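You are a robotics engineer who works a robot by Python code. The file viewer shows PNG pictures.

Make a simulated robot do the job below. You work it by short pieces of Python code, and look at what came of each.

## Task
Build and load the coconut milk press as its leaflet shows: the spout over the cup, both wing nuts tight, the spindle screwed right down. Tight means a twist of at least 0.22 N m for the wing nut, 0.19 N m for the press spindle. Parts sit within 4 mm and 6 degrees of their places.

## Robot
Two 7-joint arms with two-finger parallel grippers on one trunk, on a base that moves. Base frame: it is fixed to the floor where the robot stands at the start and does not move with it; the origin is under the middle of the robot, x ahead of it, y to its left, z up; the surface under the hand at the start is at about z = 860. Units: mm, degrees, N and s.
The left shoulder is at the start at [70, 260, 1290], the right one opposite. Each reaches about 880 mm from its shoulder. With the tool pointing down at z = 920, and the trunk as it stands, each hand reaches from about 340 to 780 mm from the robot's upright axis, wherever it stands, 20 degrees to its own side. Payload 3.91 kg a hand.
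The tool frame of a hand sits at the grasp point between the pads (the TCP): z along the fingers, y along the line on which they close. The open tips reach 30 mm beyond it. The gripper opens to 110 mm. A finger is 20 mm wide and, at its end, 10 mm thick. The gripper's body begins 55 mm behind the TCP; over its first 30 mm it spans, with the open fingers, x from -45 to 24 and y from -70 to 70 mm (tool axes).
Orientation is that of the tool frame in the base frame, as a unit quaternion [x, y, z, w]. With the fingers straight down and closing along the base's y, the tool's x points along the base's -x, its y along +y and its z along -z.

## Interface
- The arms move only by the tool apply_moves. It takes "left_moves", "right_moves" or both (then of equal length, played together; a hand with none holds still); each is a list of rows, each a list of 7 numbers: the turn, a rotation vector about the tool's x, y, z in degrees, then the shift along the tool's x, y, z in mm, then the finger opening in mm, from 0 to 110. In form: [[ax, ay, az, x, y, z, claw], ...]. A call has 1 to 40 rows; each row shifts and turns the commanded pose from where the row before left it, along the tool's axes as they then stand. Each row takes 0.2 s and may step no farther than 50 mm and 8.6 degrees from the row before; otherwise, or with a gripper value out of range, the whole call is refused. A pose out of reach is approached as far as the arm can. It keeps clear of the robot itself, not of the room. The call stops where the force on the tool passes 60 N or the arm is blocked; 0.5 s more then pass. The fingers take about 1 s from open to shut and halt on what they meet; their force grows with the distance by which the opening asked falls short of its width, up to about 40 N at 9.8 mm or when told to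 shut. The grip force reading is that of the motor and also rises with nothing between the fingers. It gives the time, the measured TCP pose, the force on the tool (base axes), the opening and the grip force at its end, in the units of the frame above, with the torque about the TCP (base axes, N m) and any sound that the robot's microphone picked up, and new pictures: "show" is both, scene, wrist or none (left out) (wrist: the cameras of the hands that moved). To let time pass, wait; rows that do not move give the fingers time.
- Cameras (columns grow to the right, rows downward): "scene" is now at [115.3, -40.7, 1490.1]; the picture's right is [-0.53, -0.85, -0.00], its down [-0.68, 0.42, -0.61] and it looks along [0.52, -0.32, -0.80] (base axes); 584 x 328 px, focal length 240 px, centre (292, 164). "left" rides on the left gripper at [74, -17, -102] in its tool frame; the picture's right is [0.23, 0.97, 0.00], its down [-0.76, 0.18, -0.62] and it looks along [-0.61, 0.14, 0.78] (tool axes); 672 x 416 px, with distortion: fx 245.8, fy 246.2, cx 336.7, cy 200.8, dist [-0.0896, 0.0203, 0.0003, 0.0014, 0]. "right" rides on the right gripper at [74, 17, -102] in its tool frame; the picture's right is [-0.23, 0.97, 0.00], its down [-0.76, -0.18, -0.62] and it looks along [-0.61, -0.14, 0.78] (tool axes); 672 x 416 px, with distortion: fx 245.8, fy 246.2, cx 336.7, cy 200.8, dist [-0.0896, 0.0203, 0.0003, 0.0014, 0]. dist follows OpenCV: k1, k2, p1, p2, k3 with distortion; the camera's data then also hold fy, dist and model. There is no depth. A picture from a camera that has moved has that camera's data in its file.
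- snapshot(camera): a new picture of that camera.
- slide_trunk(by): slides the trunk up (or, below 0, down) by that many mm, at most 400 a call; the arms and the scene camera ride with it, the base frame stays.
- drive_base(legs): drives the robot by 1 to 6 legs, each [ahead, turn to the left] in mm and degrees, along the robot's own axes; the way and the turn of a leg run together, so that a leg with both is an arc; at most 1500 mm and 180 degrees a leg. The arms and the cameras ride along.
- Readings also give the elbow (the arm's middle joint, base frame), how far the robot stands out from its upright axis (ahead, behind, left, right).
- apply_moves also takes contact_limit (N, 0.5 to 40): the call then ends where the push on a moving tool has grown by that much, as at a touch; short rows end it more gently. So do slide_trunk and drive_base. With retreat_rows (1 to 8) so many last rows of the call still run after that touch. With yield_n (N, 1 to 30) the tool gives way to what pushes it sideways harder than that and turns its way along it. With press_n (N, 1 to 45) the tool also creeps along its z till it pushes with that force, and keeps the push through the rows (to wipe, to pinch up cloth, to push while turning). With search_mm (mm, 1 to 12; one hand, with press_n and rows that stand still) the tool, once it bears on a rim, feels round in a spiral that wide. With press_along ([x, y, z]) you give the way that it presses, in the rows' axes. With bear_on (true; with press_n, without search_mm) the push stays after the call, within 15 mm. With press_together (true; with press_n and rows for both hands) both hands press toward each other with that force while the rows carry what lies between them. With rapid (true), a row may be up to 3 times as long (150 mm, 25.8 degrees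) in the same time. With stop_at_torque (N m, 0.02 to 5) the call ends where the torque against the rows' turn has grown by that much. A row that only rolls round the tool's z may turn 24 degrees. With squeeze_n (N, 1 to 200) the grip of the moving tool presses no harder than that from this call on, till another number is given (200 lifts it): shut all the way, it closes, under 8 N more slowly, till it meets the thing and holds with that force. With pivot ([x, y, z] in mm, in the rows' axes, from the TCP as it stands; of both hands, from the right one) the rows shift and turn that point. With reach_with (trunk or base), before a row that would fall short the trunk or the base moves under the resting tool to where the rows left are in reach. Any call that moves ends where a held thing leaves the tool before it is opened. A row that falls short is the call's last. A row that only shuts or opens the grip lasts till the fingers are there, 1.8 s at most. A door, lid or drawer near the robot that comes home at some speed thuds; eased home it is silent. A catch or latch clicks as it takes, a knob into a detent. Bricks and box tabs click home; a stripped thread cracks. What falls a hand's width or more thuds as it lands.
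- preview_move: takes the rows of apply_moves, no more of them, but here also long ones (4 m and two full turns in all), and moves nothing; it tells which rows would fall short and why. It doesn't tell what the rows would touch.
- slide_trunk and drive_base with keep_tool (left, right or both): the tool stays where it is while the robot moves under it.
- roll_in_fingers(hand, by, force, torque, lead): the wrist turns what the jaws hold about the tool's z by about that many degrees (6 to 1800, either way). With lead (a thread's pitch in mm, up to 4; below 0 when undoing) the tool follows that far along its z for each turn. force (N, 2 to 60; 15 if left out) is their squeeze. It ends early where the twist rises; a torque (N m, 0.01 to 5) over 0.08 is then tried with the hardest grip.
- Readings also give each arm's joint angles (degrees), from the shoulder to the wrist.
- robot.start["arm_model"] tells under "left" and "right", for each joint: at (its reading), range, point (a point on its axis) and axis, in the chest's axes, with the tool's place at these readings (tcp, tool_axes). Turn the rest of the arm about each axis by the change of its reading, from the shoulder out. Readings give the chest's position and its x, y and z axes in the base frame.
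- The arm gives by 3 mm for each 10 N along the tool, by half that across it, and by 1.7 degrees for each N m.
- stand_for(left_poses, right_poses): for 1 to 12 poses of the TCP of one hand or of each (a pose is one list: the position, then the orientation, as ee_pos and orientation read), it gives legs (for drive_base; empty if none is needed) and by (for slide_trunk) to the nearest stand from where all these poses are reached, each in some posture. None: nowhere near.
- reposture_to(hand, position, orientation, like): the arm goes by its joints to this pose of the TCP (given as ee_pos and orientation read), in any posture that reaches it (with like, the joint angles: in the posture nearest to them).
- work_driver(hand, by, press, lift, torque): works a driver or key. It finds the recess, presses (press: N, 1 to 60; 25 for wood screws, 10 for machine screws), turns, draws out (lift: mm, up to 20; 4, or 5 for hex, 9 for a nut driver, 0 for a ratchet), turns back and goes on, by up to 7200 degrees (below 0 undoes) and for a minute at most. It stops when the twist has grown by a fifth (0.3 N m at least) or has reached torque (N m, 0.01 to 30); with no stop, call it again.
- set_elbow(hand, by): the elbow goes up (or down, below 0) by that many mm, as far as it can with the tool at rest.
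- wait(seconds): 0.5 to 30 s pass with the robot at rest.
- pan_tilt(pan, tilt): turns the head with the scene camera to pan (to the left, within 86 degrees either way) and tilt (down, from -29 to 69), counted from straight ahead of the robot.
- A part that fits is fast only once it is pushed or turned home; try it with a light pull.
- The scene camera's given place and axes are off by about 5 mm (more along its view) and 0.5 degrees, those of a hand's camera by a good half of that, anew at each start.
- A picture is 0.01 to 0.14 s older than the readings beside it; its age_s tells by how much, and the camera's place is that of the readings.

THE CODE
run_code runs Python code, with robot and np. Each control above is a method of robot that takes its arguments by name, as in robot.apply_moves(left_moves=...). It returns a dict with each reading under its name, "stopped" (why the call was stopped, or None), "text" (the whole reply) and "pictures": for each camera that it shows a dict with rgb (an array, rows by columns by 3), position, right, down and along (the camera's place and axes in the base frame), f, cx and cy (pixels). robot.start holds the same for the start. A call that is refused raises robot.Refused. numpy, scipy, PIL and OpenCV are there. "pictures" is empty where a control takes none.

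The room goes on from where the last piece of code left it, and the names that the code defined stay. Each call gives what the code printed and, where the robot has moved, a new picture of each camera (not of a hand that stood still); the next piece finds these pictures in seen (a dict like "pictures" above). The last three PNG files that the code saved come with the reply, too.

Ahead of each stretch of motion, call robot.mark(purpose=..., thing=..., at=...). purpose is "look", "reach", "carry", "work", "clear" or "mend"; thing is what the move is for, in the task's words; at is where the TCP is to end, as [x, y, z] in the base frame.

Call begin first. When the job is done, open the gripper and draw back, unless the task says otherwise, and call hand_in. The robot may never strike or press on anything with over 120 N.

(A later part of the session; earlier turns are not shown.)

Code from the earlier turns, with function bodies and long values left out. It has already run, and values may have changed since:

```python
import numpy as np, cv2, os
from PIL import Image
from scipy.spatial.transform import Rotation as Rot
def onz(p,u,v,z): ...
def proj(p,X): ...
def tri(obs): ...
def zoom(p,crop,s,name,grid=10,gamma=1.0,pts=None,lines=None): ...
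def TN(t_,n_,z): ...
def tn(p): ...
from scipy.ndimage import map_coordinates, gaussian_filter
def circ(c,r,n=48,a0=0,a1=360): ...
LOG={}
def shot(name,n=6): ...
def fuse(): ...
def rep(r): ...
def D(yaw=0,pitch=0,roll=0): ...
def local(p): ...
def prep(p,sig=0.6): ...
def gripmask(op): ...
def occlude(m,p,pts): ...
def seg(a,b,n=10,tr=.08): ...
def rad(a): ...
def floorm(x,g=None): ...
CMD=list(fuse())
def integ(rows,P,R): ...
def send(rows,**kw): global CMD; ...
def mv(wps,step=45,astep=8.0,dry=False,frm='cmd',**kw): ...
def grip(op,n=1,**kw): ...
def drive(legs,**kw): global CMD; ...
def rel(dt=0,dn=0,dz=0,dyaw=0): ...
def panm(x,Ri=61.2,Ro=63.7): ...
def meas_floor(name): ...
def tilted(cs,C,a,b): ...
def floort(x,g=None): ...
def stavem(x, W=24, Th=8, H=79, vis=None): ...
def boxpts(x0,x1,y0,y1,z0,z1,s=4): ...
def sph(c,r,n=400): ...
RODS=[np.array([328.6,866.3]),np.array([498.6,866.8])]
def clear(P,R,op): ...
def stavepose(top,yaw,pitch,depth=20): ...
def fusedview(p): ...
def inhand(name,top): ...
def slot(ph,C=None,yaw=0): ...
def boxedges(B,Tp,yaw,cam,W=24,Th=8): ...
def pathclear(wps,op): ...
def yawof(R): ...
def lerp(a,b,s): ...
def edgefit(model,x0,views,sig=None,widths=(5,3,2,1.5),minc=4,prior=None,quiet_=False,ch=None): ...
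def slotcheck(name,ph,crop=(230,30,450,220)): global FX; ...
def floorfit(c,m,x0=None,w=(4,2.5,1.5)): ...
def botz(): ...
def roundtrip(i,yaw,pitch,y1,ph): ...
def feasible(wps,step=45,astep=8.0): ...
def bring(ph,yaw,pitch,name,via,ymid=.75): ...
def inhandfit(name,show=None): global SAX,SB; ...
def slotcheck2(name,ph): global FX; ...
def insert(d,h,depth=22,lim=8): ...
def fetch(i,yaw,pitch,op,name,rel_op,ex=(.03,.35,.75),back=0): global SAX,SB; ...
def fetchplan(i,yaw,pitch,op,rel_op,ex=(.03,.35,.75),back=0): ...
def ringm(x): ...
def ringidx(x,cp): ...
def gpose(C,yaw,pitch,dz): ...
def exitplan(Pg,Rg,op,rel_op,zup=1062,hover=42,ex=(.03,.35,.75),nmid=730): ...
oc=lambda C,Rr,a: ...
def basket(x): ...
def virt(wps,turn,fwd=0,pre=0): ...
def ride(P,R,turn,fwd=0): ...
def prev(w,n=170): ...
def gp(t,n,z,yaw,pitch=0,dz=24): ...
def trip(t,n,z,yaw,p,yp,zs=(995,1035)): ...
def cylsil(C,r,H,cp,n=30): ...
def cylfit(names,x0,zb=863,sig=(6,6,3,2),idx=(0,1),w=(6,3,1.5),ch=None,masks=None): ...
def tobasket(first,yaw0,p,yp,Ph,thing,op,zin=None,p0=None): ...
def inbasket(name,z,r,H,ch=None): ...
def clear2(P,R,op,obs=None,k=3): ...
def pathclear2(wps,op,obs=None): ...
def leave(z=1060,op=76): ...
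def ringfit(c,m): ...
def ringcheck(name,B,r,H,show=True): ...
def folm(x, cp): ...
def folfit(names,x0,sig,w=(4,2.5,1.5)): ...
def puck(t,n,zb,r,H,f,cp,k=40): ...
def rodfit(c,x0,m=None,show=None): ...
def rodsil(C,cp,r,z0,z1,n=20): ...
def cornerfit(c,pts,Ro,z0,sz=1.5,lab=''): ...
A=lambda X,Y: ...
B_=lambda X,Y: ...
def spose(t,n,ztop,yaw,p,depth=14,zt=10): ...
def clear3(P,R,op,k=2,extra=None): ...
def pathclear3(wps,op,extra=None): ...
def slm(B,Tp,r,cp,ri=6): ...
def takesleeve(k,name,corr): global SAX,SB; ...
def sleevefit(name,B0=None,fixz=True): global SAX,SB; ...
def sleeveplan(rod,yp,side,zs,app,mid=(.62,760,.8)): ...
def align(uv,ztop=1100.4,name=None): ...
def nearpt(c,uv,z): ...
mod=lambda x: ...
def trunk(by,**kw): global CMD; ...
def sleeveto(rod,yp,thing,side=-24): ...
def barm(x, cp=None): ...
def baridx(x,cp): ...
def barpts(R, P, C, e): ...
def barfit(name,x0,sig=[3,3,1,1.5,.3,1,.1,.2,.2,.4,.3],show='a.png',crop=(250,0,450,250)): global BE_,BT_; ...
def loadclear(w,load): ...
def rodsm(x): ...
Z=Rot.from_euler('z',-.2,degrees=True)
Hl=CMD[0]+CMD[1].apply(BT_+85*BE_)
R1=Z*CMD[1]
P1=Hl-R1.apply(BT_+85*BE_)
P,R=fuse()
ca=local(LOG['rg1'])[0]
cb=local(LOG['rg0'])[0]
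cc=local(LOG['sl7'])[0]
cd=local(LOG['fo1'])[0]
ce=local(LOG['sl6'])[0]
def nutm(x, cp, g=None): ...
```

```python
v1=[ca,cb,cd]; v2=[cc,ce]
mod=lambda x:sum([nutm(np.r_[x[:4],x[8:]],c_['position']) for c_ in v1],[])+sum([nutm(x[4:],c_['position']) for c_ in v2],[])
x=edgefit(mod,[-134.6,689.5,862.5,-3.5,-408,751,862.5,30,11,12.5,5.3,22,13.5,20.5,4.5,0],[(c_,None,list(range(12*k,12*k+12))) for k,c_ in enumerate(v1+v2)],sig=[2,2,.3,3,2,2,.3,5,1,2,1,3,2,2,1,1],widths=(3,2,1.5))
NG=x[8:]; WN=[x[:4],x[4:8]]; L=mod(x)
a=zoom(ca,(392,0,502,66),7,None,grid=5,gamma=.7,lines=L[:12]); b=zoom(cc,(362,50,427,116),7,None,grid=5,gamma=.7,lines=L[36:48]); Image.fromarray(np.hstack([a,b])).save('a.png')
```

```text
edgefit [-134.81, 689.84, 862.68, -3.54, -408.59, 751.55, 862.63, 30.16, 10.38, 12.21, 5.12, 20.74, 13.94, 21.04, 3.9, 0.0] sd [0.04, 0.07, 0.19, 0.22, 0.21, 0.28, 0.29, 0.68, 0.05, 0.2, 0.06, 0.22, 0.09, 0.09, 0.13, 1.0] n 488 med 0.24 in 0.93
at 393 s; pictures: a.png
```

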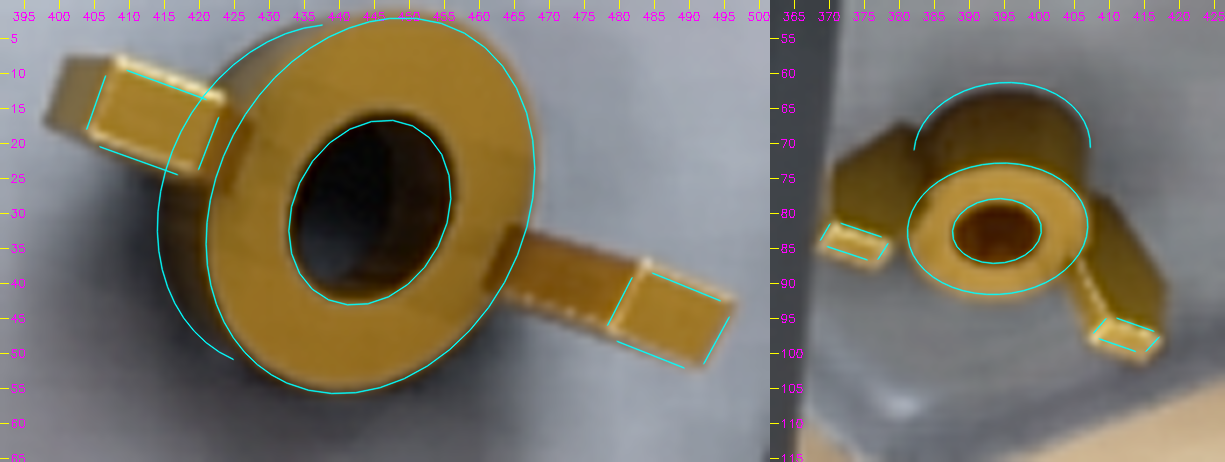

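```python
for nm in('s7b','s8b','br4'):
    c_=local(LOG[nm])[0]; v=(c_['position']-TN(*RODS[1],0))*[1,1,0]; v/=np.linalg.norm(v); zz=np.arange(1070,1101,.05)
    uv=proj(c_,TN(498.3,866.2,0)+v*5+np.outer(zz,[0,0,1])); g=map_coordinates(c_['rgb'].astype(float).mean(2),[uv[:,1],uv[:,0]],order=3,mode='nearest')
    k=(zz>1079)&(zz<1097); s=g[k]-np.polyval(np.polyfit(zz[k]-1088,g[k],3),zz[k]-1088); ps=np.arange(.8,4.5,.01); A_=[abs((s*np.hanning(len(s))*np.exp(2j*np.pi*zz[k]/p_)).sum()) for p_ in ps]; print(nm,'pitch',ps[np.argmax(A_)].round(2))
c_=local(LOG['s7b'])[0]; zoom(c_,(520,120,645,255),6,'a.png',grid=10)
c_=local(LOG['gr2'])[0]; a=zoom(c_,(45,105,225,265),4,None,grid=10,gamma=.7); c_=local(LOG['w2b'])[0]; b=zoom(c_,(492,135,672,295),4,None,grid=10,gamma=.7); Image.fromarray(np.hstack([a,b])).save('b.png')
c_=local(LOG['cup1'])[0]; zoom(c_,(380,20,600,220),4,'c.png',grid=10,gamma=.7);
```

```text
s7b pitch 1.48
s8b pitch 3.33
br4 pitch 4.49
at 393 s; pictures: a.png, b.png, c.png
```

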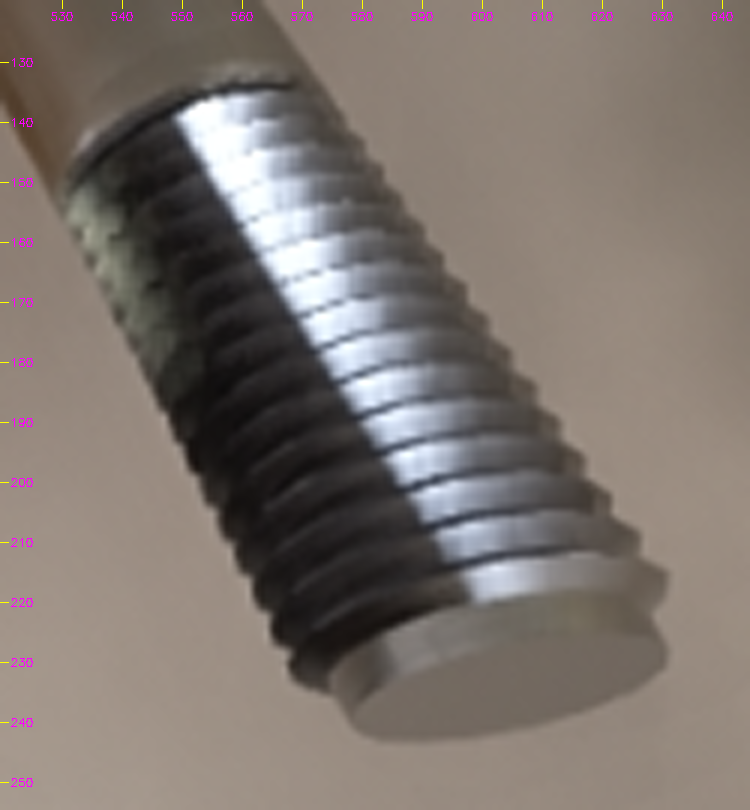

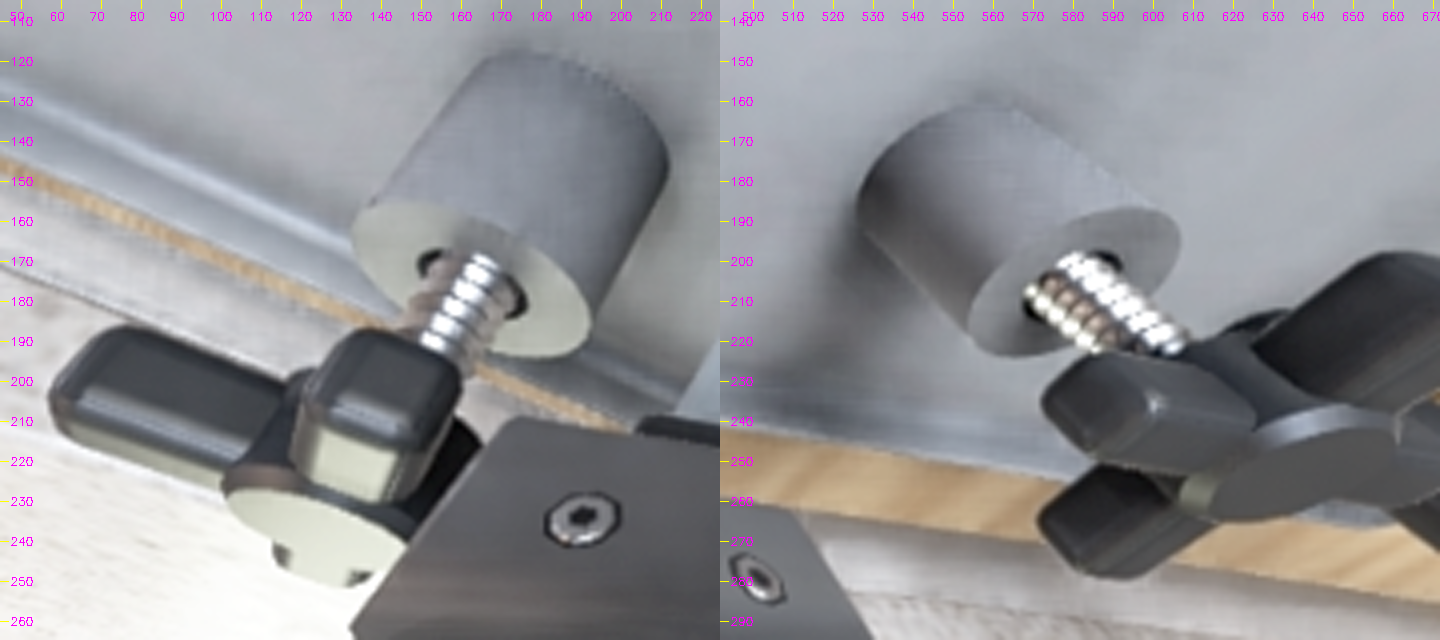

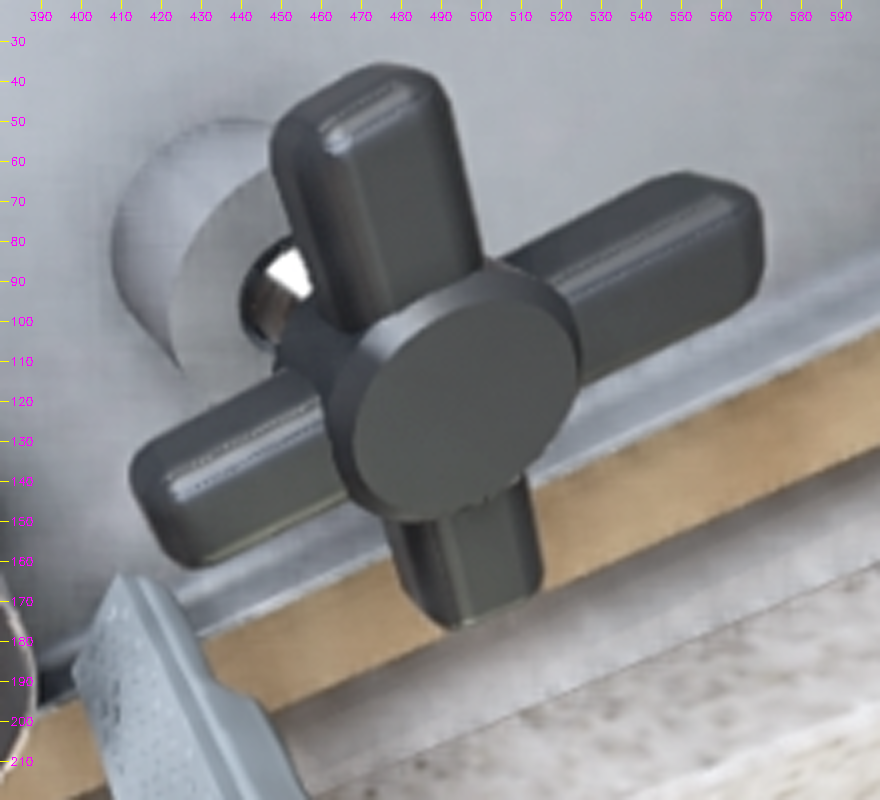

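```python
P,R=CMD
out=[(P+[0,0,48],R,50,16),(TN(400,790,1140),R,48)]
def stroke_test(t,n,turn,y0,z0,z1,up=0):
    U=np.array([0,0,-up]); w=[(TN(t-10,800,z0+25)+U,D(lerp(-90,y0,.6)),0),(TN(t,n,z0+10)+U,D(y0),0),(TN(t,n,z0)+U,D(y0-90),0),(TN(t,n,z0)+U,D(y0-180),0),(TN(t,n,z1)+U,D(y0-90),0),(TN(t,n,z1)+U,D(y0),0)]
    return prev(out+virt(w,turn),125)
for nm,(t,n),z0,z1 in(('R',RODS[0],1132,1108),('L',RODS[1],1132,1108),('S',(413.5,866.6),1175,1130)):
    for turn in(0,8,17):
        for y0 in(25,40):
            print(nm,turn,y0,stroke_test(t,n,turn,y0,z0,z1))
```

```text
R 0 25 ok
R 0 40 ok
R 8 25 ok
R 8 40 ok
R 17 25 ok
R 17 40 ok
L 0 25 25 rows: left hand would fall short: row 9, 10, 11, 12, 13, 14, 15, 16, 17, 18, 19, 20, 21, 22, 23, 24, 25 (row 9: joint 3 at its end 
L 0 40 27 rows: left hand would fall short: row 11, 12, 13, 14, 15, 16, 17, 18, 19, 20, 21, 22, 23, 24, 25, 26, 27 (row 11: joint 3 at its en
L 8 25 ok
L 8 40 ok
L 17 25 ok
L 17 40 ok
S 0 25 ok
S 0 40 ok
S 8 25 ok
S 8 40 ok
S 17 25 ok
S 17 40 ok
at 393 s; pictures: scene
```

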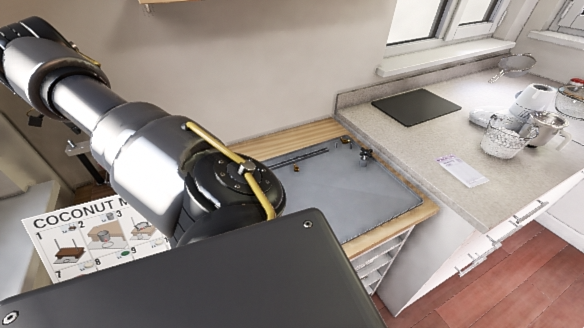

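```python
robot.mark(purpose='clear',thing='crossbar',at=(CMD[0]+[0,0,35]).tolist()); grip(48)
P,R=CMD; Pg,Rg=TN(WN[0][0],WN[0][1],862.6+3+30),D(-180+WN[0][3],0)
w=[(P+[0,0,36],R,48,14),(TN(400,785,1125),D(-92,13),46,35),(TN(270,745,1060),D(-105,8),42),(TN(60,715,1000),D(-150,2),38),(TN(-110,692,950),Rg,36),(Pg+[0,0,27],Rg,36,22)]
robot.mark(purpose='reach',thing='first wing nut',at=Pg.tolist())
back=[(Pg,Rg,36),(Pg+[0,0,35],Rg,0),(TN(60,715,1000),D(-130),0),(TN(270,745,1070),D(-40),0),(TN(320,800,1140),D(20),0),(TN(*RODS[0],1140),D(35),0)]
print(feasible(w),prev(w+back)); assert pathclear(w,48)>8 and pathclear3(w,48)>15 and prev(w+back[:1])=='ok'
r=mv(w); shot('n0'); c,P,R=local(LOG['n0'])
def nutfit(name,x0,sig=(3,3,.7,4),w=(5,3,1.5),idx=None,show='a.png',crop=(295,95,385,185),sc=9):
    c,P,R=local(LOG[name]); mod=lambda x:nutm(x,c['position'],NG); m=gripmask(LOG[name]['open'])
    x=edgefit(mod,x0,[(c,m,idx)],sig=sig,widths=w,ch=[1,.3,-1.3]); print('nut bottom in tool',R.inv().apply(TN(*x[:3])-P),'wing heading - yaw %.1f'%((x[3]-yawof(R)+90)%180-90))
    if show: zoom(c,crop,sc,show,grid=5,gamma=.7,lines=mod(x))
    return x
x=nutfit('n0',WN[0])
```

```text
t 394.0 tcp [ 417.9  864.6 1090.7] yawN -89.87 ztn [-0.2644, 0.0021, -0.9644] F [-0.3  0.   0.4] M [0.02, -0.04, 0.01] open 47.7 grip 0.0 J [63, 130, -147, 43, 7, 71, 71] elbow [ 363.  593. 1376.] STOP:  []
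   meas-cmd [ 0.1 -3.4 -1.1] [-0.08, -0.33, 0.13]
(True, 'every row is in reach') ok
clearance (35, 'wrist/wall', [418.0, 868.0, 1104.0])
room clearance (35, 'wrist/wall', [418.0, 868.0, 1104.0])
t 399.1 tcp [-135.1  691.   924.9] yawN 176.80 ztn [-0.0014, 0.0039, -1.0] F [-0.1 -0.3 -0.1] M [0.05, -0.02, -0.03] open 36.0 grip 0.1 J [-50, 115, -15, 82, -23, 23, 20] elbow [   5.  596. 1370.] STOP:  []
   meas-cmd [-0.2  1.2  2.3] [-0.23, -0.08, 0.34]
edgefit [-134.45, 689.32, 862.23, -4.98] sd [0.11, 0.32, 0.59, 0.46] n 80 med 0.22 in 0.88
nut bottom in tool [-2.  -0.6 62.7] wing heading - yaw -1.8
at 399 s; pictures: scene, left, a.png
```

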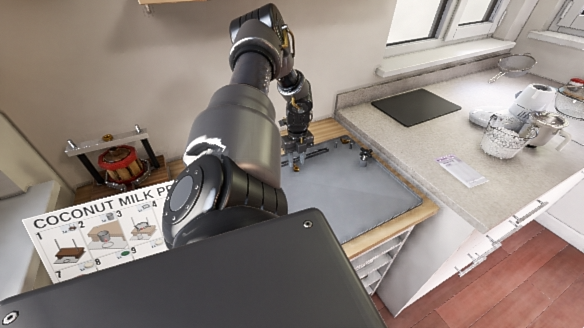

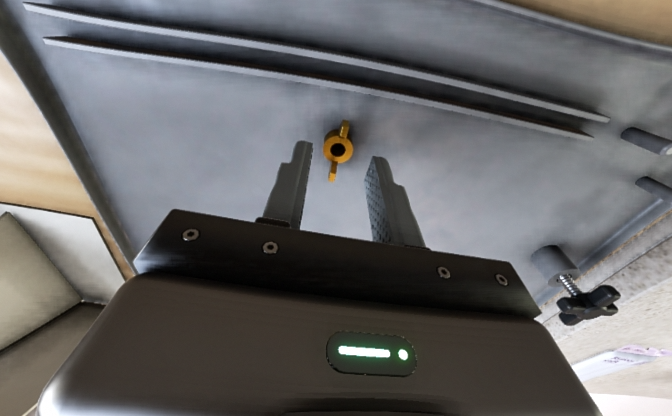

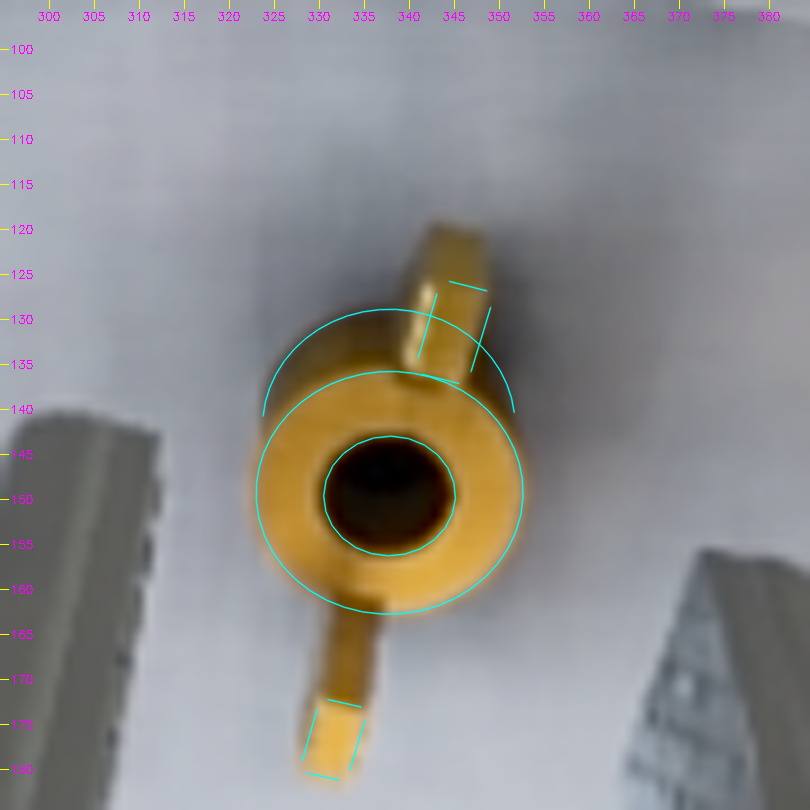

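```python
P1=CMD[0]+CMD[1].apply([-2,-.6,30]); r=mv([(P1,CMD[1],30,12)],contact_limit=5); shot('n1'); x=nutfit('n1',x)
```

```text
t 400.9 tcp [-133.8  690.2  893.4] yawN 176.79 ztn [-0.0031, 0.0026, -1.0] F [-0.4 -0.1 -0.4] M [-0.01, 0.05, 0.03] open 30.3 grip 0.0 J [-59, 114, -9, 80, -21, 22, 21] elbow [  -1.  599. 1347.] STOP:  []
   meas-cmd [0.2 2.3 0.8] [-0.15, -0.18, 0.32]
edgefit [-134.35, 690.49, 862.43, -5.45] sd [0.11, 0.35, 0.53, 0.43] n 71 med 0.31 in 0.93
nut bottom in tool [ 0.2  0.4 31. ] wing heading - yaw -2.2
at 401 s; pictures: scene, left, a.png
```

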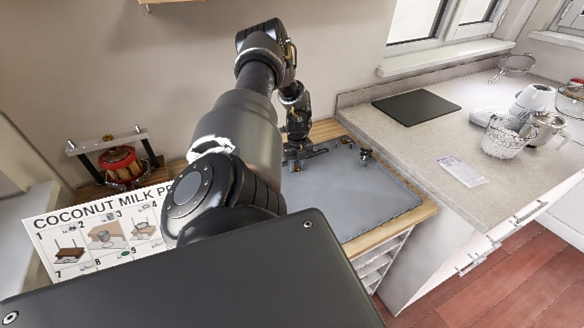

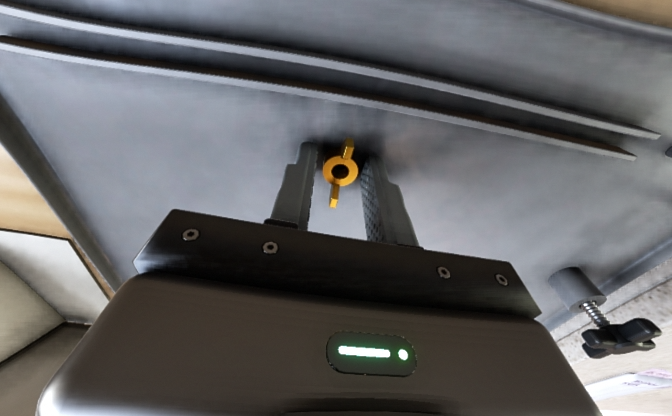

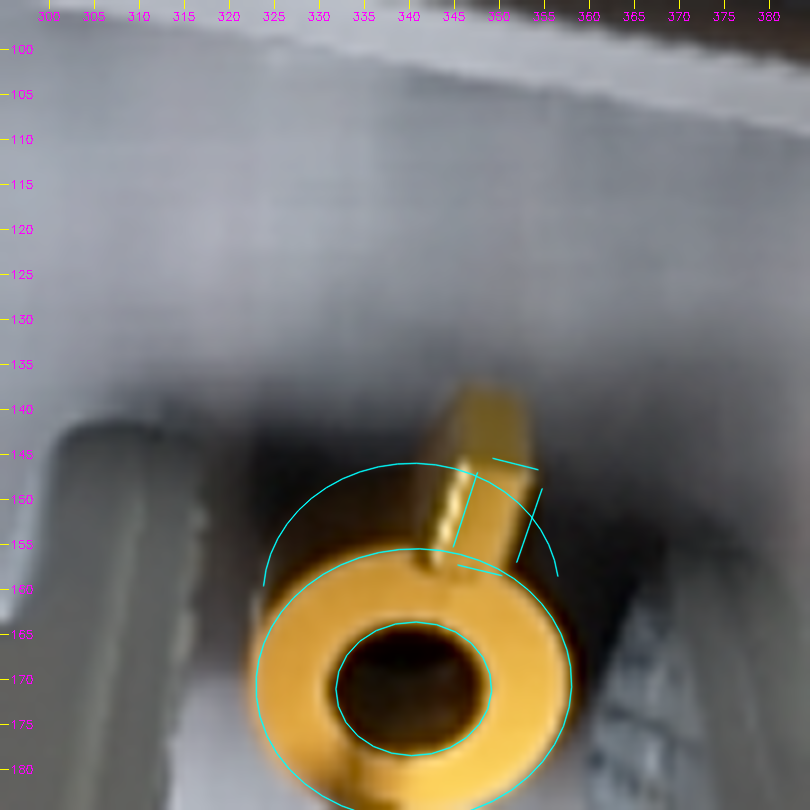

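```python
grip(0,squeeze_n=30); shot('n2'); x=nutfit('n2',x,show=None); c,P,R=local(LOG['n2']); NB=R.inv().apply(TN(*x[:3])-P); NB[1]=0.2; print(NB)
assert 18<LOG['n2']['open']<23
Y0=33; P,R=CMD; Rq=D(Y0,0); Ph=TN(*RODS[0],1100.4+28)-Rq.apply(NB)
robot.mark(purpose='carry',thing='first wing nut',at=(Ph-[0,0,30]).tolist())
w=[(P+[0,0,35],R,0,17),(TN(-60,700,975),D(-160),0),(TN(110,715,1020),D(-105),0),(TN(275,745,1085),D(-40),0),(TN(320,800,1160),D(10),0,35),(Ph,Rq,0,25)]
print(feasible(w),prev(w+[(Ph-[0,0,30],Rq,0),(Ph-[0,0,30],D(Y0-90),0),(Ph-[0,0,30],D(Y0-180),0)])); assert pathclear(w,22)>8 and pathclear3(w,22)>15
r=mv(w); shot('n3'); c,P,R=local(LOG['n3']); zoom(c,(270,60,420,215),6,'a.png',grid=10,gamma=.7);
```

```text
t 401.9 tcp [-134.2  689.9  893.6] yawN 176.78 ztn [-0.0016, 0.0032, -1.0] F [-0.6  0.5 -0.4] M [-0.0, -0.01, -0.04] open 18.5 grip 27.6 J [-59, 114, -9, 80, -21, 21, 21] elbow [  -3.  597. 1349.] STOP:  []
   meas-cmd [-0.1  2.   1. ] [-0.18, -0.09, 0.32]
edgefit [-134.65, 689.49, 862.27, -4.62] sd [0.15, 0.36, 0.55, 0.5] n 44 med 0.30 in 0.91
nut bottom in tool [-0.4  0.4 31.3] wing heading - yaw -1.4
[-0.4  0.2 31.3]
(True, 'every row is in reach') ok
clearance (30, 'fing/rodR', [327.0, 855.0, 1160.0])
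room clearance (4, 'w2/shelf', [275.0, 745.0, 1085.0])
Traceback (most recent call last):
  File "code195", line 6, in <module>
    print(feasible(w),prev(w+[(Ph-[0,0,30],Rq,0),(Ph-[0,0,30],D(Y0-90),0),(Ph-[0,0,30],D(Y0-180),0)])); assert pathclear(w,22)>8 and pathclear3(w,22)>15
                                                                                                               ^^^^^^^^^^^^^^^^^^^^^^^^^^^^^^^^^^^^^^^^^
AssertionError
at 402 s; pictures: scene, left
```

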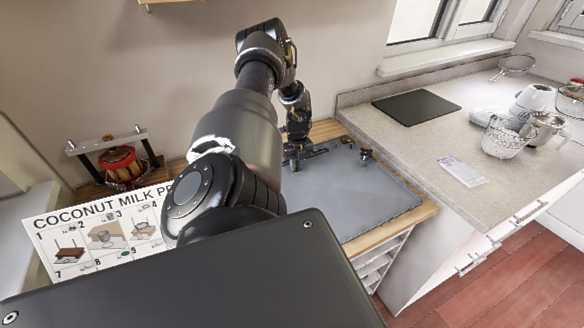

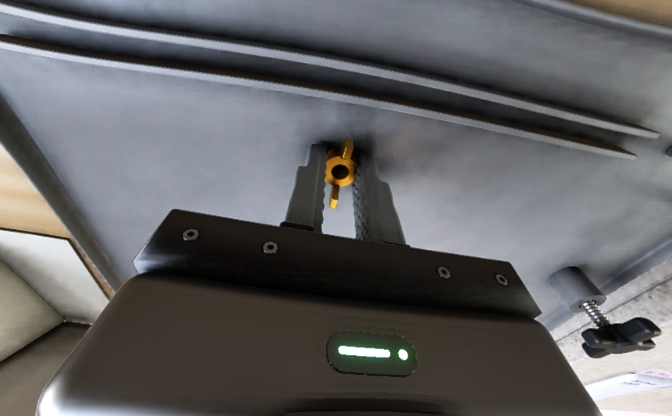

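```python
P,R=CMD
w=[(P+[0,0,35],R,0,17),(TN(-60,700,975),D(-160),0),(TN(110,715,1010),D(-105),0),(TN(300,745,1045),D(-40),0),(TN(338,785,1120),D(0),0),(TN(332,830,1160),D(22),0,35),(Ph,Rq,0,20)]
print(feasible(w),prev(w+[(Ph-[0,0,30],Rq,0),(Ph-[0,0,30],D(Y0-90),0),(Ph-[0,0,30],D(Y0-180),0)])); assert pathclear(w,22)>8 and pathclear3(w,22)>15
r=mv(w); shot('n3'); c,P,R=local(LOG['n3']); zoom(c,(270,60,420,215),6,'a.png',grid=10,gamma=.7);
```

```text
(True, 'every row is in reach') ok
clearance (30, 'fing/rodR', [329.0, 854.0, 1160.0])
room clearance (26, 'w2/wall', [328.0, 866.0, 1160.0])
t 409.4 tcp [ 327.3  864.7 1158.5] yawN 33.17 ztn [0.0014, 0.005, -1.0] F [ 0.1  0.9 -1.3] M [-0.04, -0.02, 0.0] open 18.5 grip 27.3 J [39, 129, -109, 58, -46, 55, 167] elbow [ 290.  595. 1458.] STOP:  []
   meas-cmd [-0.9 -1.3 -1.2] [-0.29, 0.08, 0.17]
at 409 s; pictures: scene, left, a.png
```

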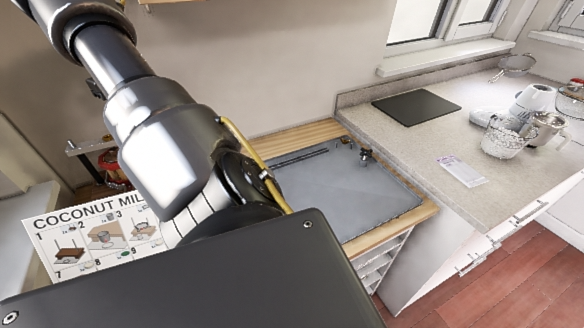

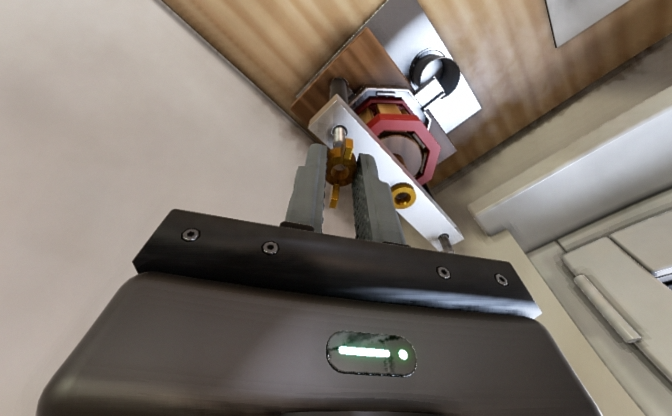

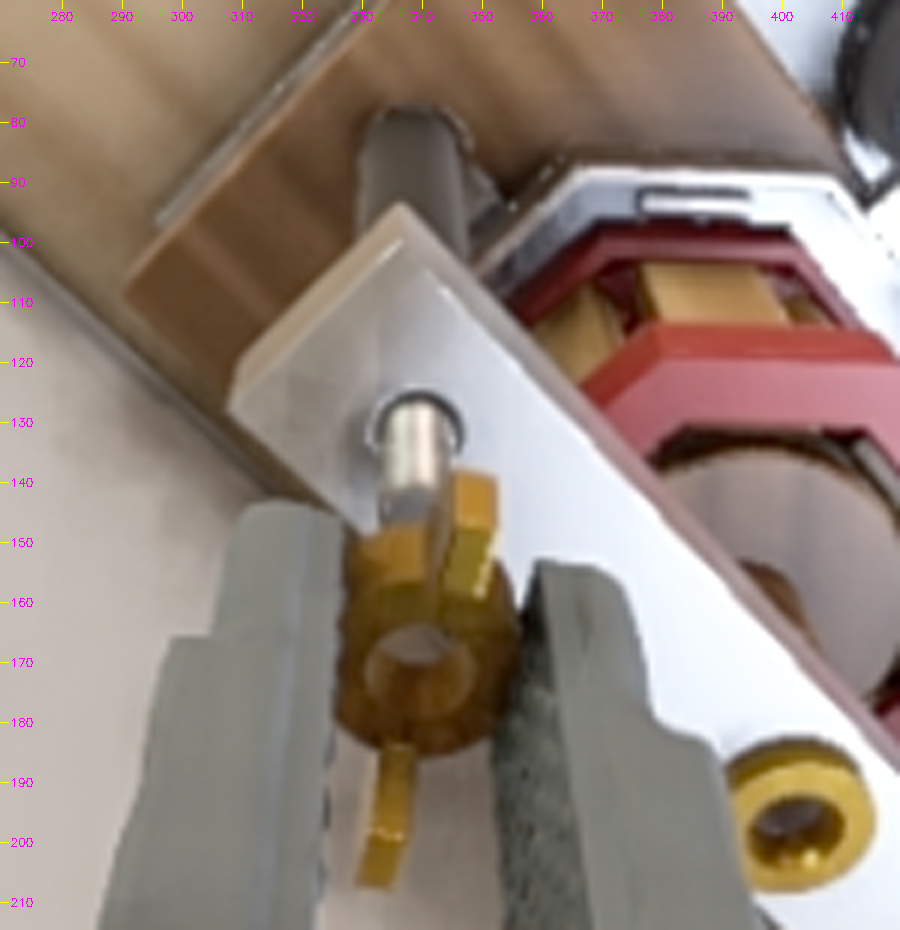

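```python
BARX=np.r_[413.0,865.8,1076.3,90,32.3,210.5,16.5,5.8,13,8.4,7.35]
def rodloc(name,k,nutB=None,show='a.png',ztop=1096,crop=(295,85,425,215),sc=7,x0=None):
    c,P,R=local(LOG[name]); m=gripmask(LOG[name]['open']); cp=c['position']
    if nutB is not None:
        Bw=P+R.apply(nutB); m=occlude(m,c,np.vstack([circ(Bw,11),circ(Bw+[0,0,12.5],11)])); e=R.apply([1,0,0]); f=R.apply([0,1,0])
        m=occlude(m,c,np.array([Bw+s*22*e+q*2.5*f+[0,0,z] for s in(-1,1) for q in(-1,1) for z in(8,21.5)]))
    sg=2*k-1
    def mod(x):  # bar t,n,z,heading ; rod t,n
        b=barm(np.r_[x[:4],BARX[4:]]); C=TN(x[4],x[5],x[2]); 
        return b[:4]+b[6:8]+[cylsil(TN(x[0],x[1],x[2])+rad(x[3])[0]*85*sg,5.9,0,cp,14)[2]]+rodsil(C,cp,5,x[2]+1,x[2]+ztop-1076.3,12)+[cylsil(C,4.9,0,cp,12)[2]]
    best=None
    for dt,dn in((0,0),(2,0),(-2,0),(0,2),(0,-2)):
        s=np.array([413+dt,865.8+dn,1076.3,90,413+85*sg+dt,865.8+dn]) if x0 is None else x0+[dt,dn,0,0,dt,dn]
        x=edgefit(mod,s,[(c,m,None)],sig=[3,3,1.2,.8,3,3],widths=(3,2,1.5),quiet_=True); sc_=0; im=prep(c)
        for l in mod(x):
            uv=proj(c,l); tg=np.gradient(uv,axis=0); nr=np.stack([-tg[:,1],tg[:,0]],1); nr/=np.linalg.norm(nr,axis=1)[:,None]; ok=(m[np.round(uv[:,1]).astype(int).clip(0,415),np.round(uv[:,0]).astype(int).clip(0,671)]>0)&(uv[:,1]>1)
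            f_=lambda q:np.stack([map_coordinates(im[...,j],[q[:,1],q[:,0]],order=1,mode='nearest') for j in range(3)],1); sc_+=(np.sqrt(np.linalg.norm(f_(uv+nr*.7)-f_(uv-nr*.7),axis=1))*ok).sum()
        if best is None or sc_>best[0]: best=(sc_,x)
    x=best[1]; Q=TN(x[4],x[5],x[2]); print('bar',np.round(x[:4],1),'rod',np.round(x[4:],1),'rod base in tool',R.inv().apply(Q-P))
    if show: zoom(c,crop,sc,show,grid=10,gamma=.7,lines=mod(x))
    return x,Q
x=nutfit('n3',np.r_[tn(P+R.apply(NB)),yawof(R)-1],show=None); NB=R.inv().apply(TN(*x[:3])-P)
xr,Q=rodloc('n3',0,NB); print('rod - nut',tn(Q-P-R.apply(NB)))
```

```text
edgefit [327.64, 865.49, 1126.83, 32.99] sd [0.29, 0.26, 0.56, 0.46] n 53 med 0.39 in 0.85
nut bottom in tool [-0.6 -0.1 31.7] wing heading - yaw -0.2
bar [ 413.8  866.3 1076.    90. ] rod [329.8 865.1] rod base in tool [-1.2  2.  82.5]
rod - nut [  2.1  -0.4 -50.8]
at 409 s; pictures: a.png
```

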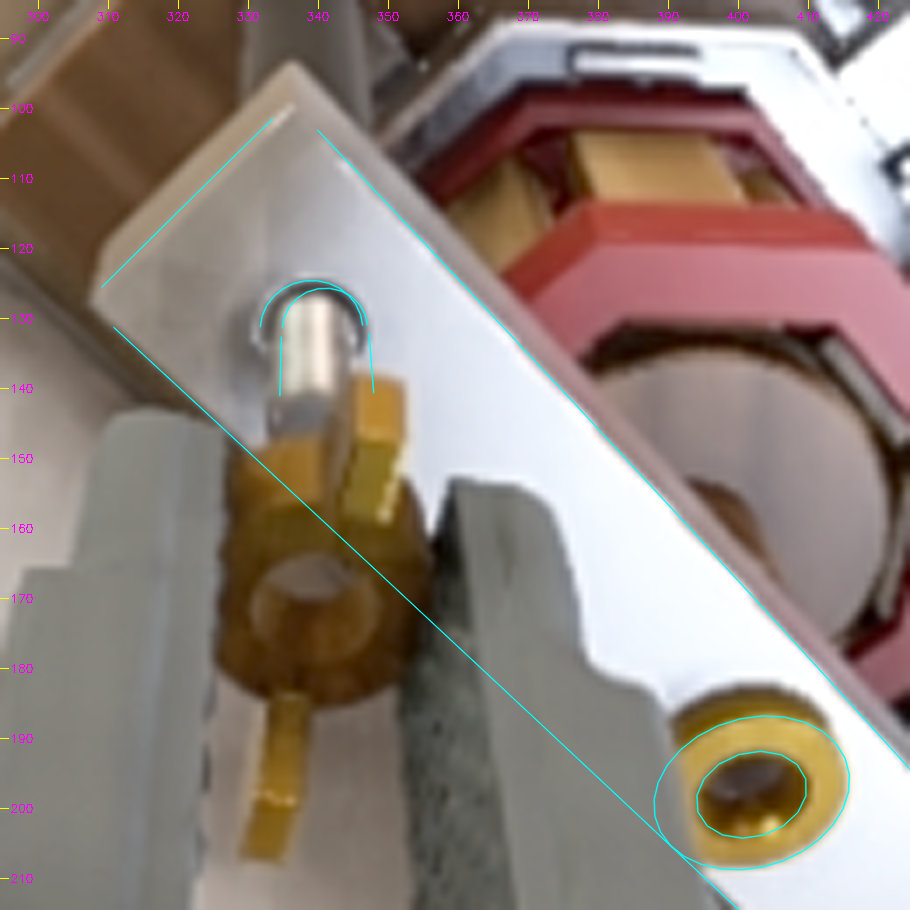

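```python
P1=CMD[0]+CMD[1].apply([-.6,.8,0]); R1=Rot.from_rotvec(np.cross(R.apply([0,0,-1]),[0,0,1.]))*CMD[1]
r=mv([(P1-[0,0,20],R1,0,10)]); shot('n4'); xr,Q=rodloc('n4',0,NB); c,P,R=local(LOG['n4']); H=TN(*xr[:3])-85*rad(xr[3])[0]; print('hole - nut in tool',R.inv().apply(H-P)-NB)
```

```text
t 411.1 tcp [ 329.8  863.2 1139. ] yawN 33.20 ztn [-0.0053, 0.0018, -1.0] F [-0.4  0.1 -0.9] M [-0.0, -0.01, 0.01] open 18.5 grip 27.3 J [45, 128, -108, 56, -54, 52, 161] elbow [ 297.  598. 1437.] STOP:  []
   meas-cmd [ 0.6 -2.9 -0.7] [-0.39, -0.23, 0.2]
bar [ 410.5  865.5 1078.5   90. ] rod [326.4 866.3] rod base in tool [-0.9 -4.2 60.5]
hole - nut in tool [ 0.9 -4.4 28.8]
at 411 s; pictures: scene, left, a.png
```

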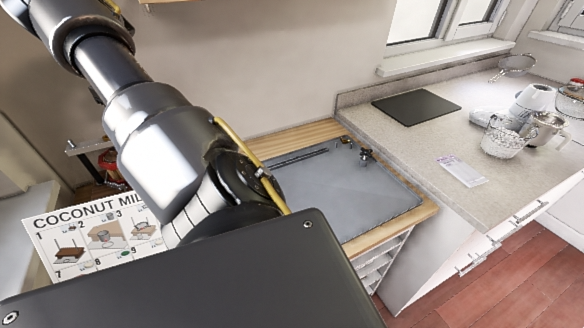

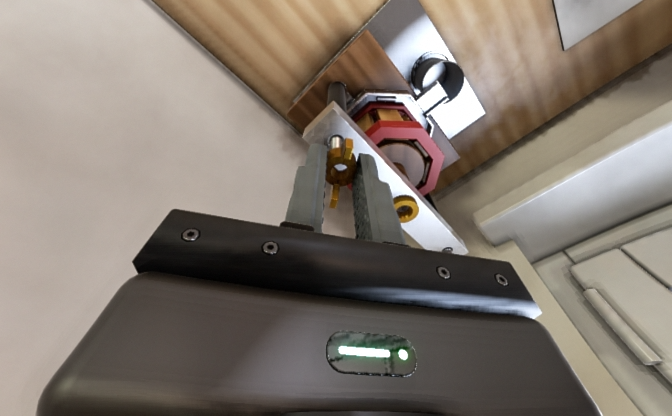

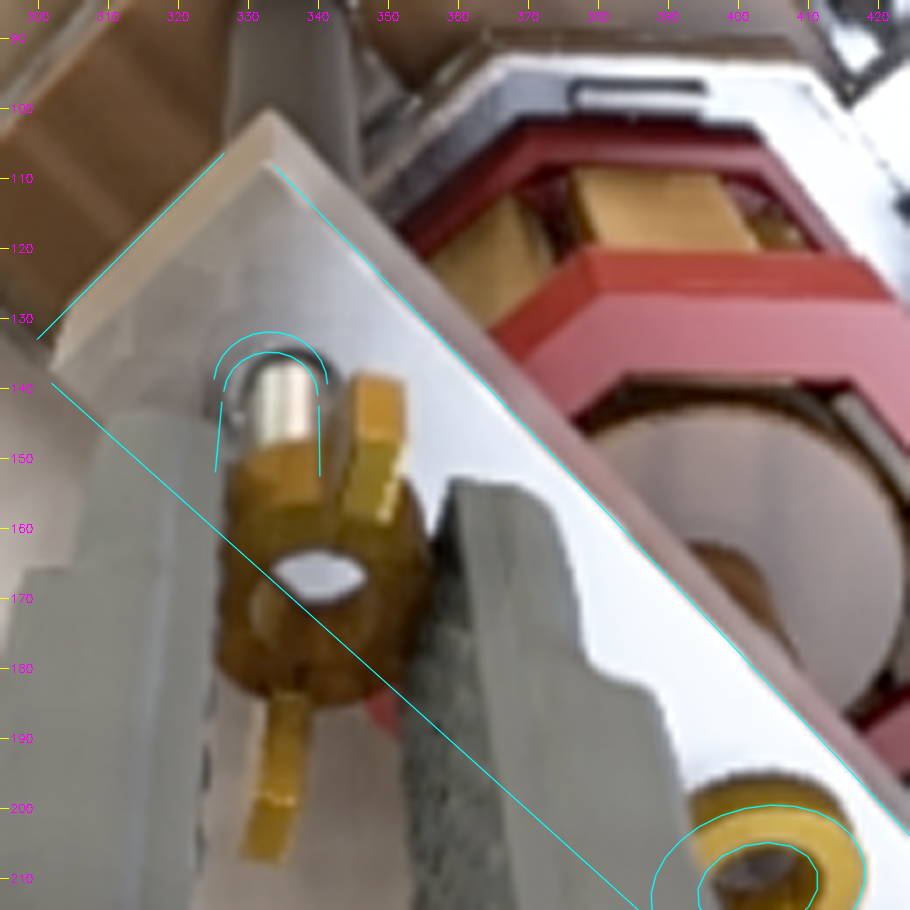

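```python
BARX[6]=17.6
def score(c,m,ls):
    im=prep(c); s=0
    for l in ls:
        uv=proj(c,l); tg=np.gradient(uv,axis=0); nr=np.stack([-tg[:,1],tg[:,0]],1); nr/=np.linalg.norm(nr,axis=1)[:,None]+1e-9; ok=(m[np.round(uv[:,1]).astype(int).clip(0,415),np.round(uv[:,0]).astype(int).clip(0,671)]>0)&(uv[:,1]>1)&(uv[:,0]>1)&(uv[:,0]<670)
        f_=lambda q:np.stack([map_coordinates(im[...,j],[q[:,1],q[:,0]],order=1,mode='nearest') for j in range(3)],1); s+=(np.sqrt(np.linalg.norm(f_(uv+nr*.7)-f_(uv-nr*.7),axis=1))*ok).sum()
    return s
def barloc(name,k=None,nutB=None,show='a.png',crop=(295,85,425,215),sc=7,hide=None,x0=(413.3,866,1076.3,90)):
    c,P,R=local(LOG[name]); m=gripmask(LOG[name]['open']); cp=c['position']
    if nutB is not None:
        Bw=P+R.apply(nutB); m=occlude(m,c,np.vstack([circ(Bw,11),circ(Bw+[0,0,12.5],11)])); e=R.apply([1,0,0]); f=R.apply([0,1,0])
        m=occlude(m,c,np.array([Bw+s*22*e+q*2.5*f+[0,0,z] for s in(-1,1) for q in(-1,1) for z in(8,21.5)]))
    for h_ in hide or []: m=occlude(m,c,h_)
    ii=[i for i in baridx(np.r_[x0,BARX[4:]],cp) if i not in(4,5)]
    def mod(x):
        b=barm(np.r_[x[:4],BARX[4:]]); b[2]=seg(b[2][0],b[2][-1],16,0); b[3]=seg(b[3][0],b[3][-1],16,0)
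        return [b[i] for i in ii]+[cylsil(TN(*x[:3])+rad(x[3])[0]*85*sg,5.9,0,cp,16)[2] for sg in(-1,1)]
    best=max(((score(c,m,mod(x)),tuple(x)) for x in(edgefit(mod,np.array(x0)+[dt,dn,0,0],[(c,m,None)],sig=[3,3,1.0,.5],widths=(3,2,1.5),quiet_=True) for dt,dn in((0,0),(1.7,0),(-1.7,0),(0,1.7),(0,-1.7)))))
    x=np.array(best[1]); H=TN(*x[:3])+rad(x[3])[0]*85*(0 if k is None else 2*k-1); print('bar',np.round(x,1),'hole in tool',R.inv().apply(H-P))
    if show: zoom(c,crop,sc,show,grid=10,gamma=.7,lines=mod(x))
    return x,H
xb,H=barloc('n4',0,NB); print('hole-nut',tn(H-P-R.apply(NB)),'by eye',tn(onz(c,335,142.2,xb[2])-P-R.apply(NB)))
```

```text
bar [ 414.4  866.3 1074.8   90. ] hole in tool [-2.5 -1.6 64.2]
hole-nut [ -0.5   2.5 -32.5] by eye [ -0.8   3.4 -32.5]
at 411 s; pictures: a.png
```

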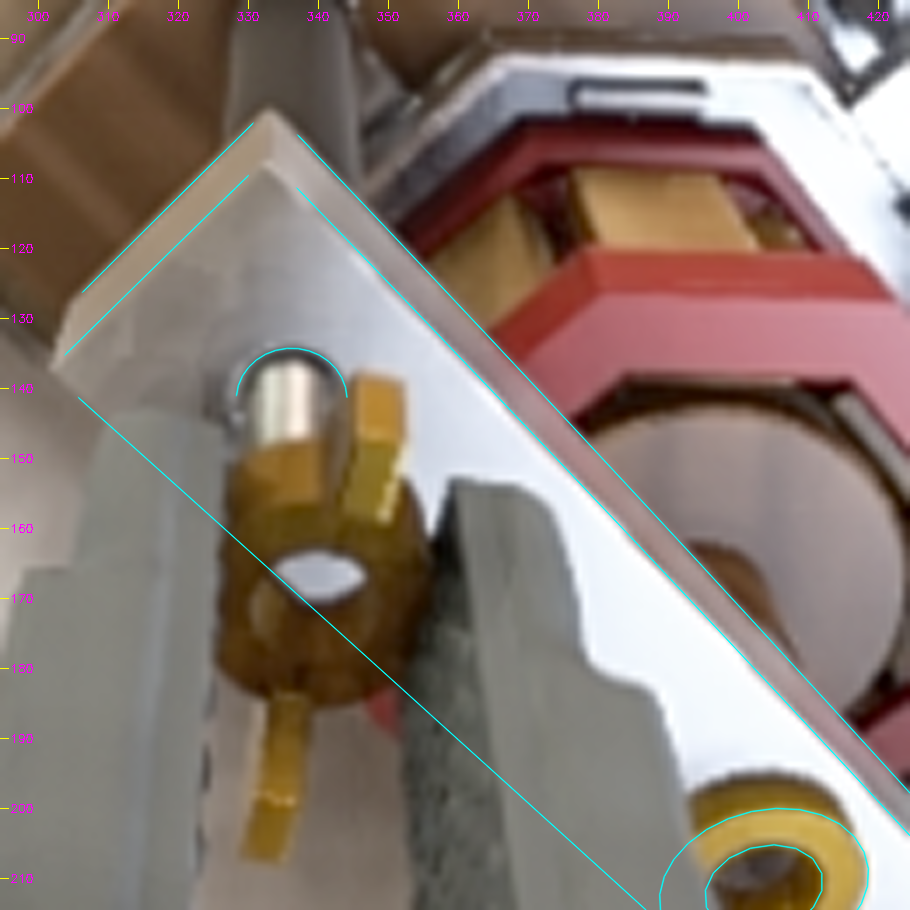

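```python
P1=CMD[0]+TN(-.9,2.6,0); R1=CMD[1]
r=mv([(P1-[0,0,3],R1,0,2),(P1-[0,0,15],R1,0,1.5)],contact_limit=4); shot('n5'); xb,H=barloc('n5',0,NB); c,P,R=local(LOG['n5']); print('hole-nut',tn(H-P-R.apply(NB)),'nut bottom',tn(P+R.apply(NB)))
```

```text
t 413.7 tcp [ 329.6  867.  1124.2] yawN 33.16 ztn [-0.0056, 0.0008, -1.0] F [-0.7 -0.2 -0.7] M [-0.01, 0.0, 0.01] open 18.5 grip 27.6 J [49, 126, -107, 52, -60, 49, 156] elbow [ 298.  606. 1416.] STOP:  []
   meas-cmd [ 1.4 -1.7 -0.6] [-0.33, -0.24, 0.16]
bar [ 414.8  866.9 1074.8   90. ] hole in tool [-0.1  0.5 49.4]
hole-nut [  0.1  -0.8 -17.7] nut bottom [ 329.7  867.6 1092.5]
at 414 s; pictures: scene, left, a.png
```

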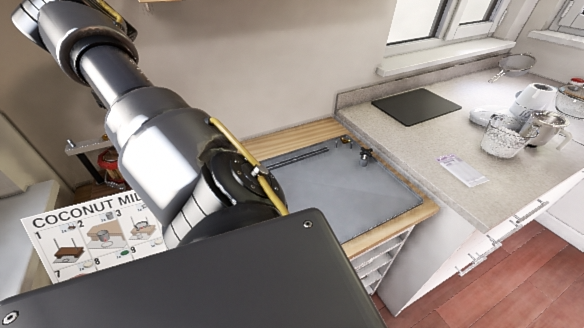

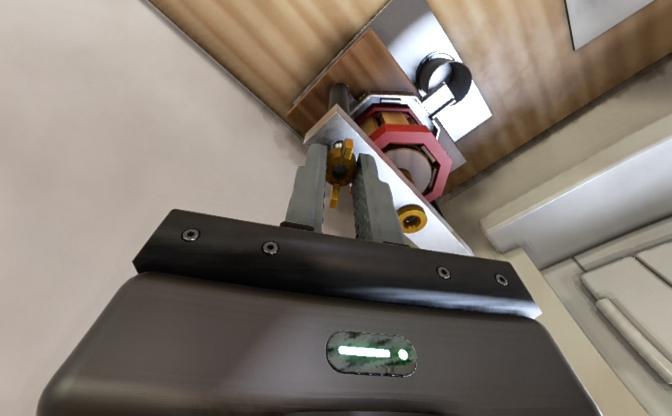

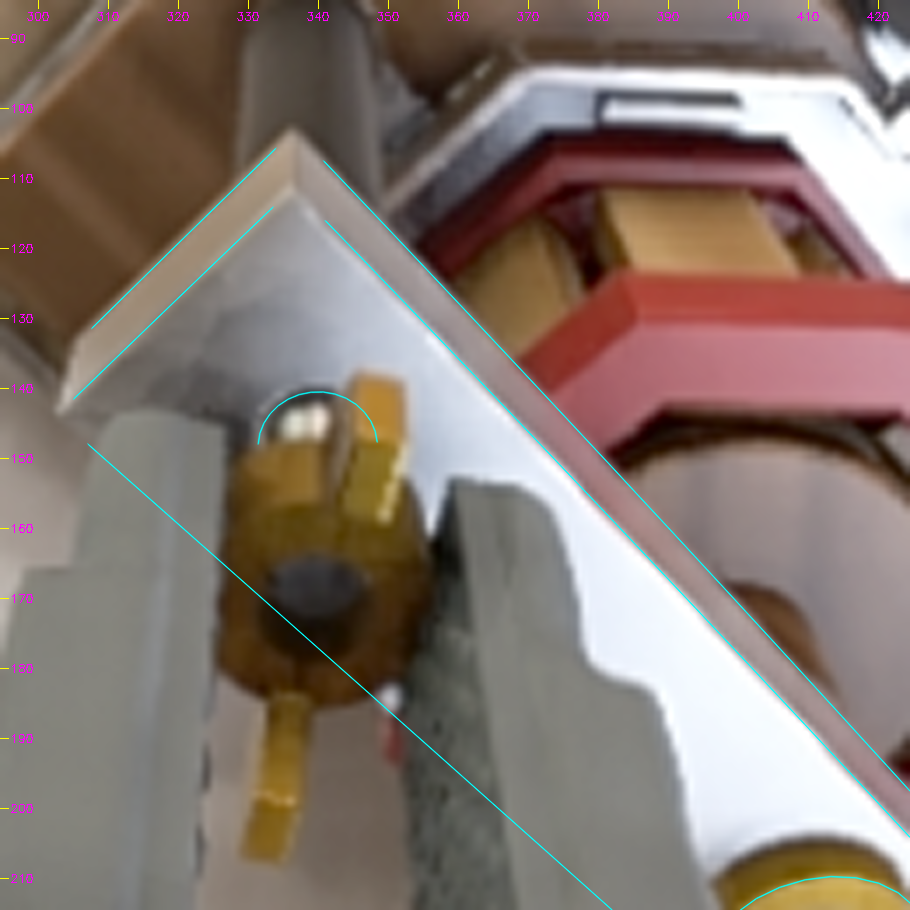

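```python
r=mv([(CMD[0]+TN(0,-.3,-18),CMD[1],0,1.5)],contact_limit=4); shot('n6'); xb,H=barloc('n6',0,NB); c,P,R=local(LOG['n6']); print('hole-nut',tn(H-P-R.apply(NB)),'nut bottom',tn(P+R.apply(NB)))
```

```text
t 416.1 tcp [ 329.3  866.8 1113.7] yawN 33.16 ztn [-0.0054, 0.0005, -1.0] F [ 0.4 -0.1  0.3] M [0.08, 0.05, -0.03] open 18.5 grip 27.0 J [50, 126, -108, 52, -60, 48, 156] elbow [ 301.  605. 1411.] STOP: stopped in row 10 (left hand): the force on the tool changed by as much as was asked; the commanded pose now l []
   meas-cmd [ 1.  -1.7  0. ] [-0.31, -0.23, 0.16]
bar [ 414.4  867.  1075.2   90. ] hole in tool [-0.3  0.2 38.4]
hole-nut [ 0.1 -0.4 -6.8] nut bottom [ 329.4  867.4 1082. ]
at 416 s; pictures: scene, left, a.png
```

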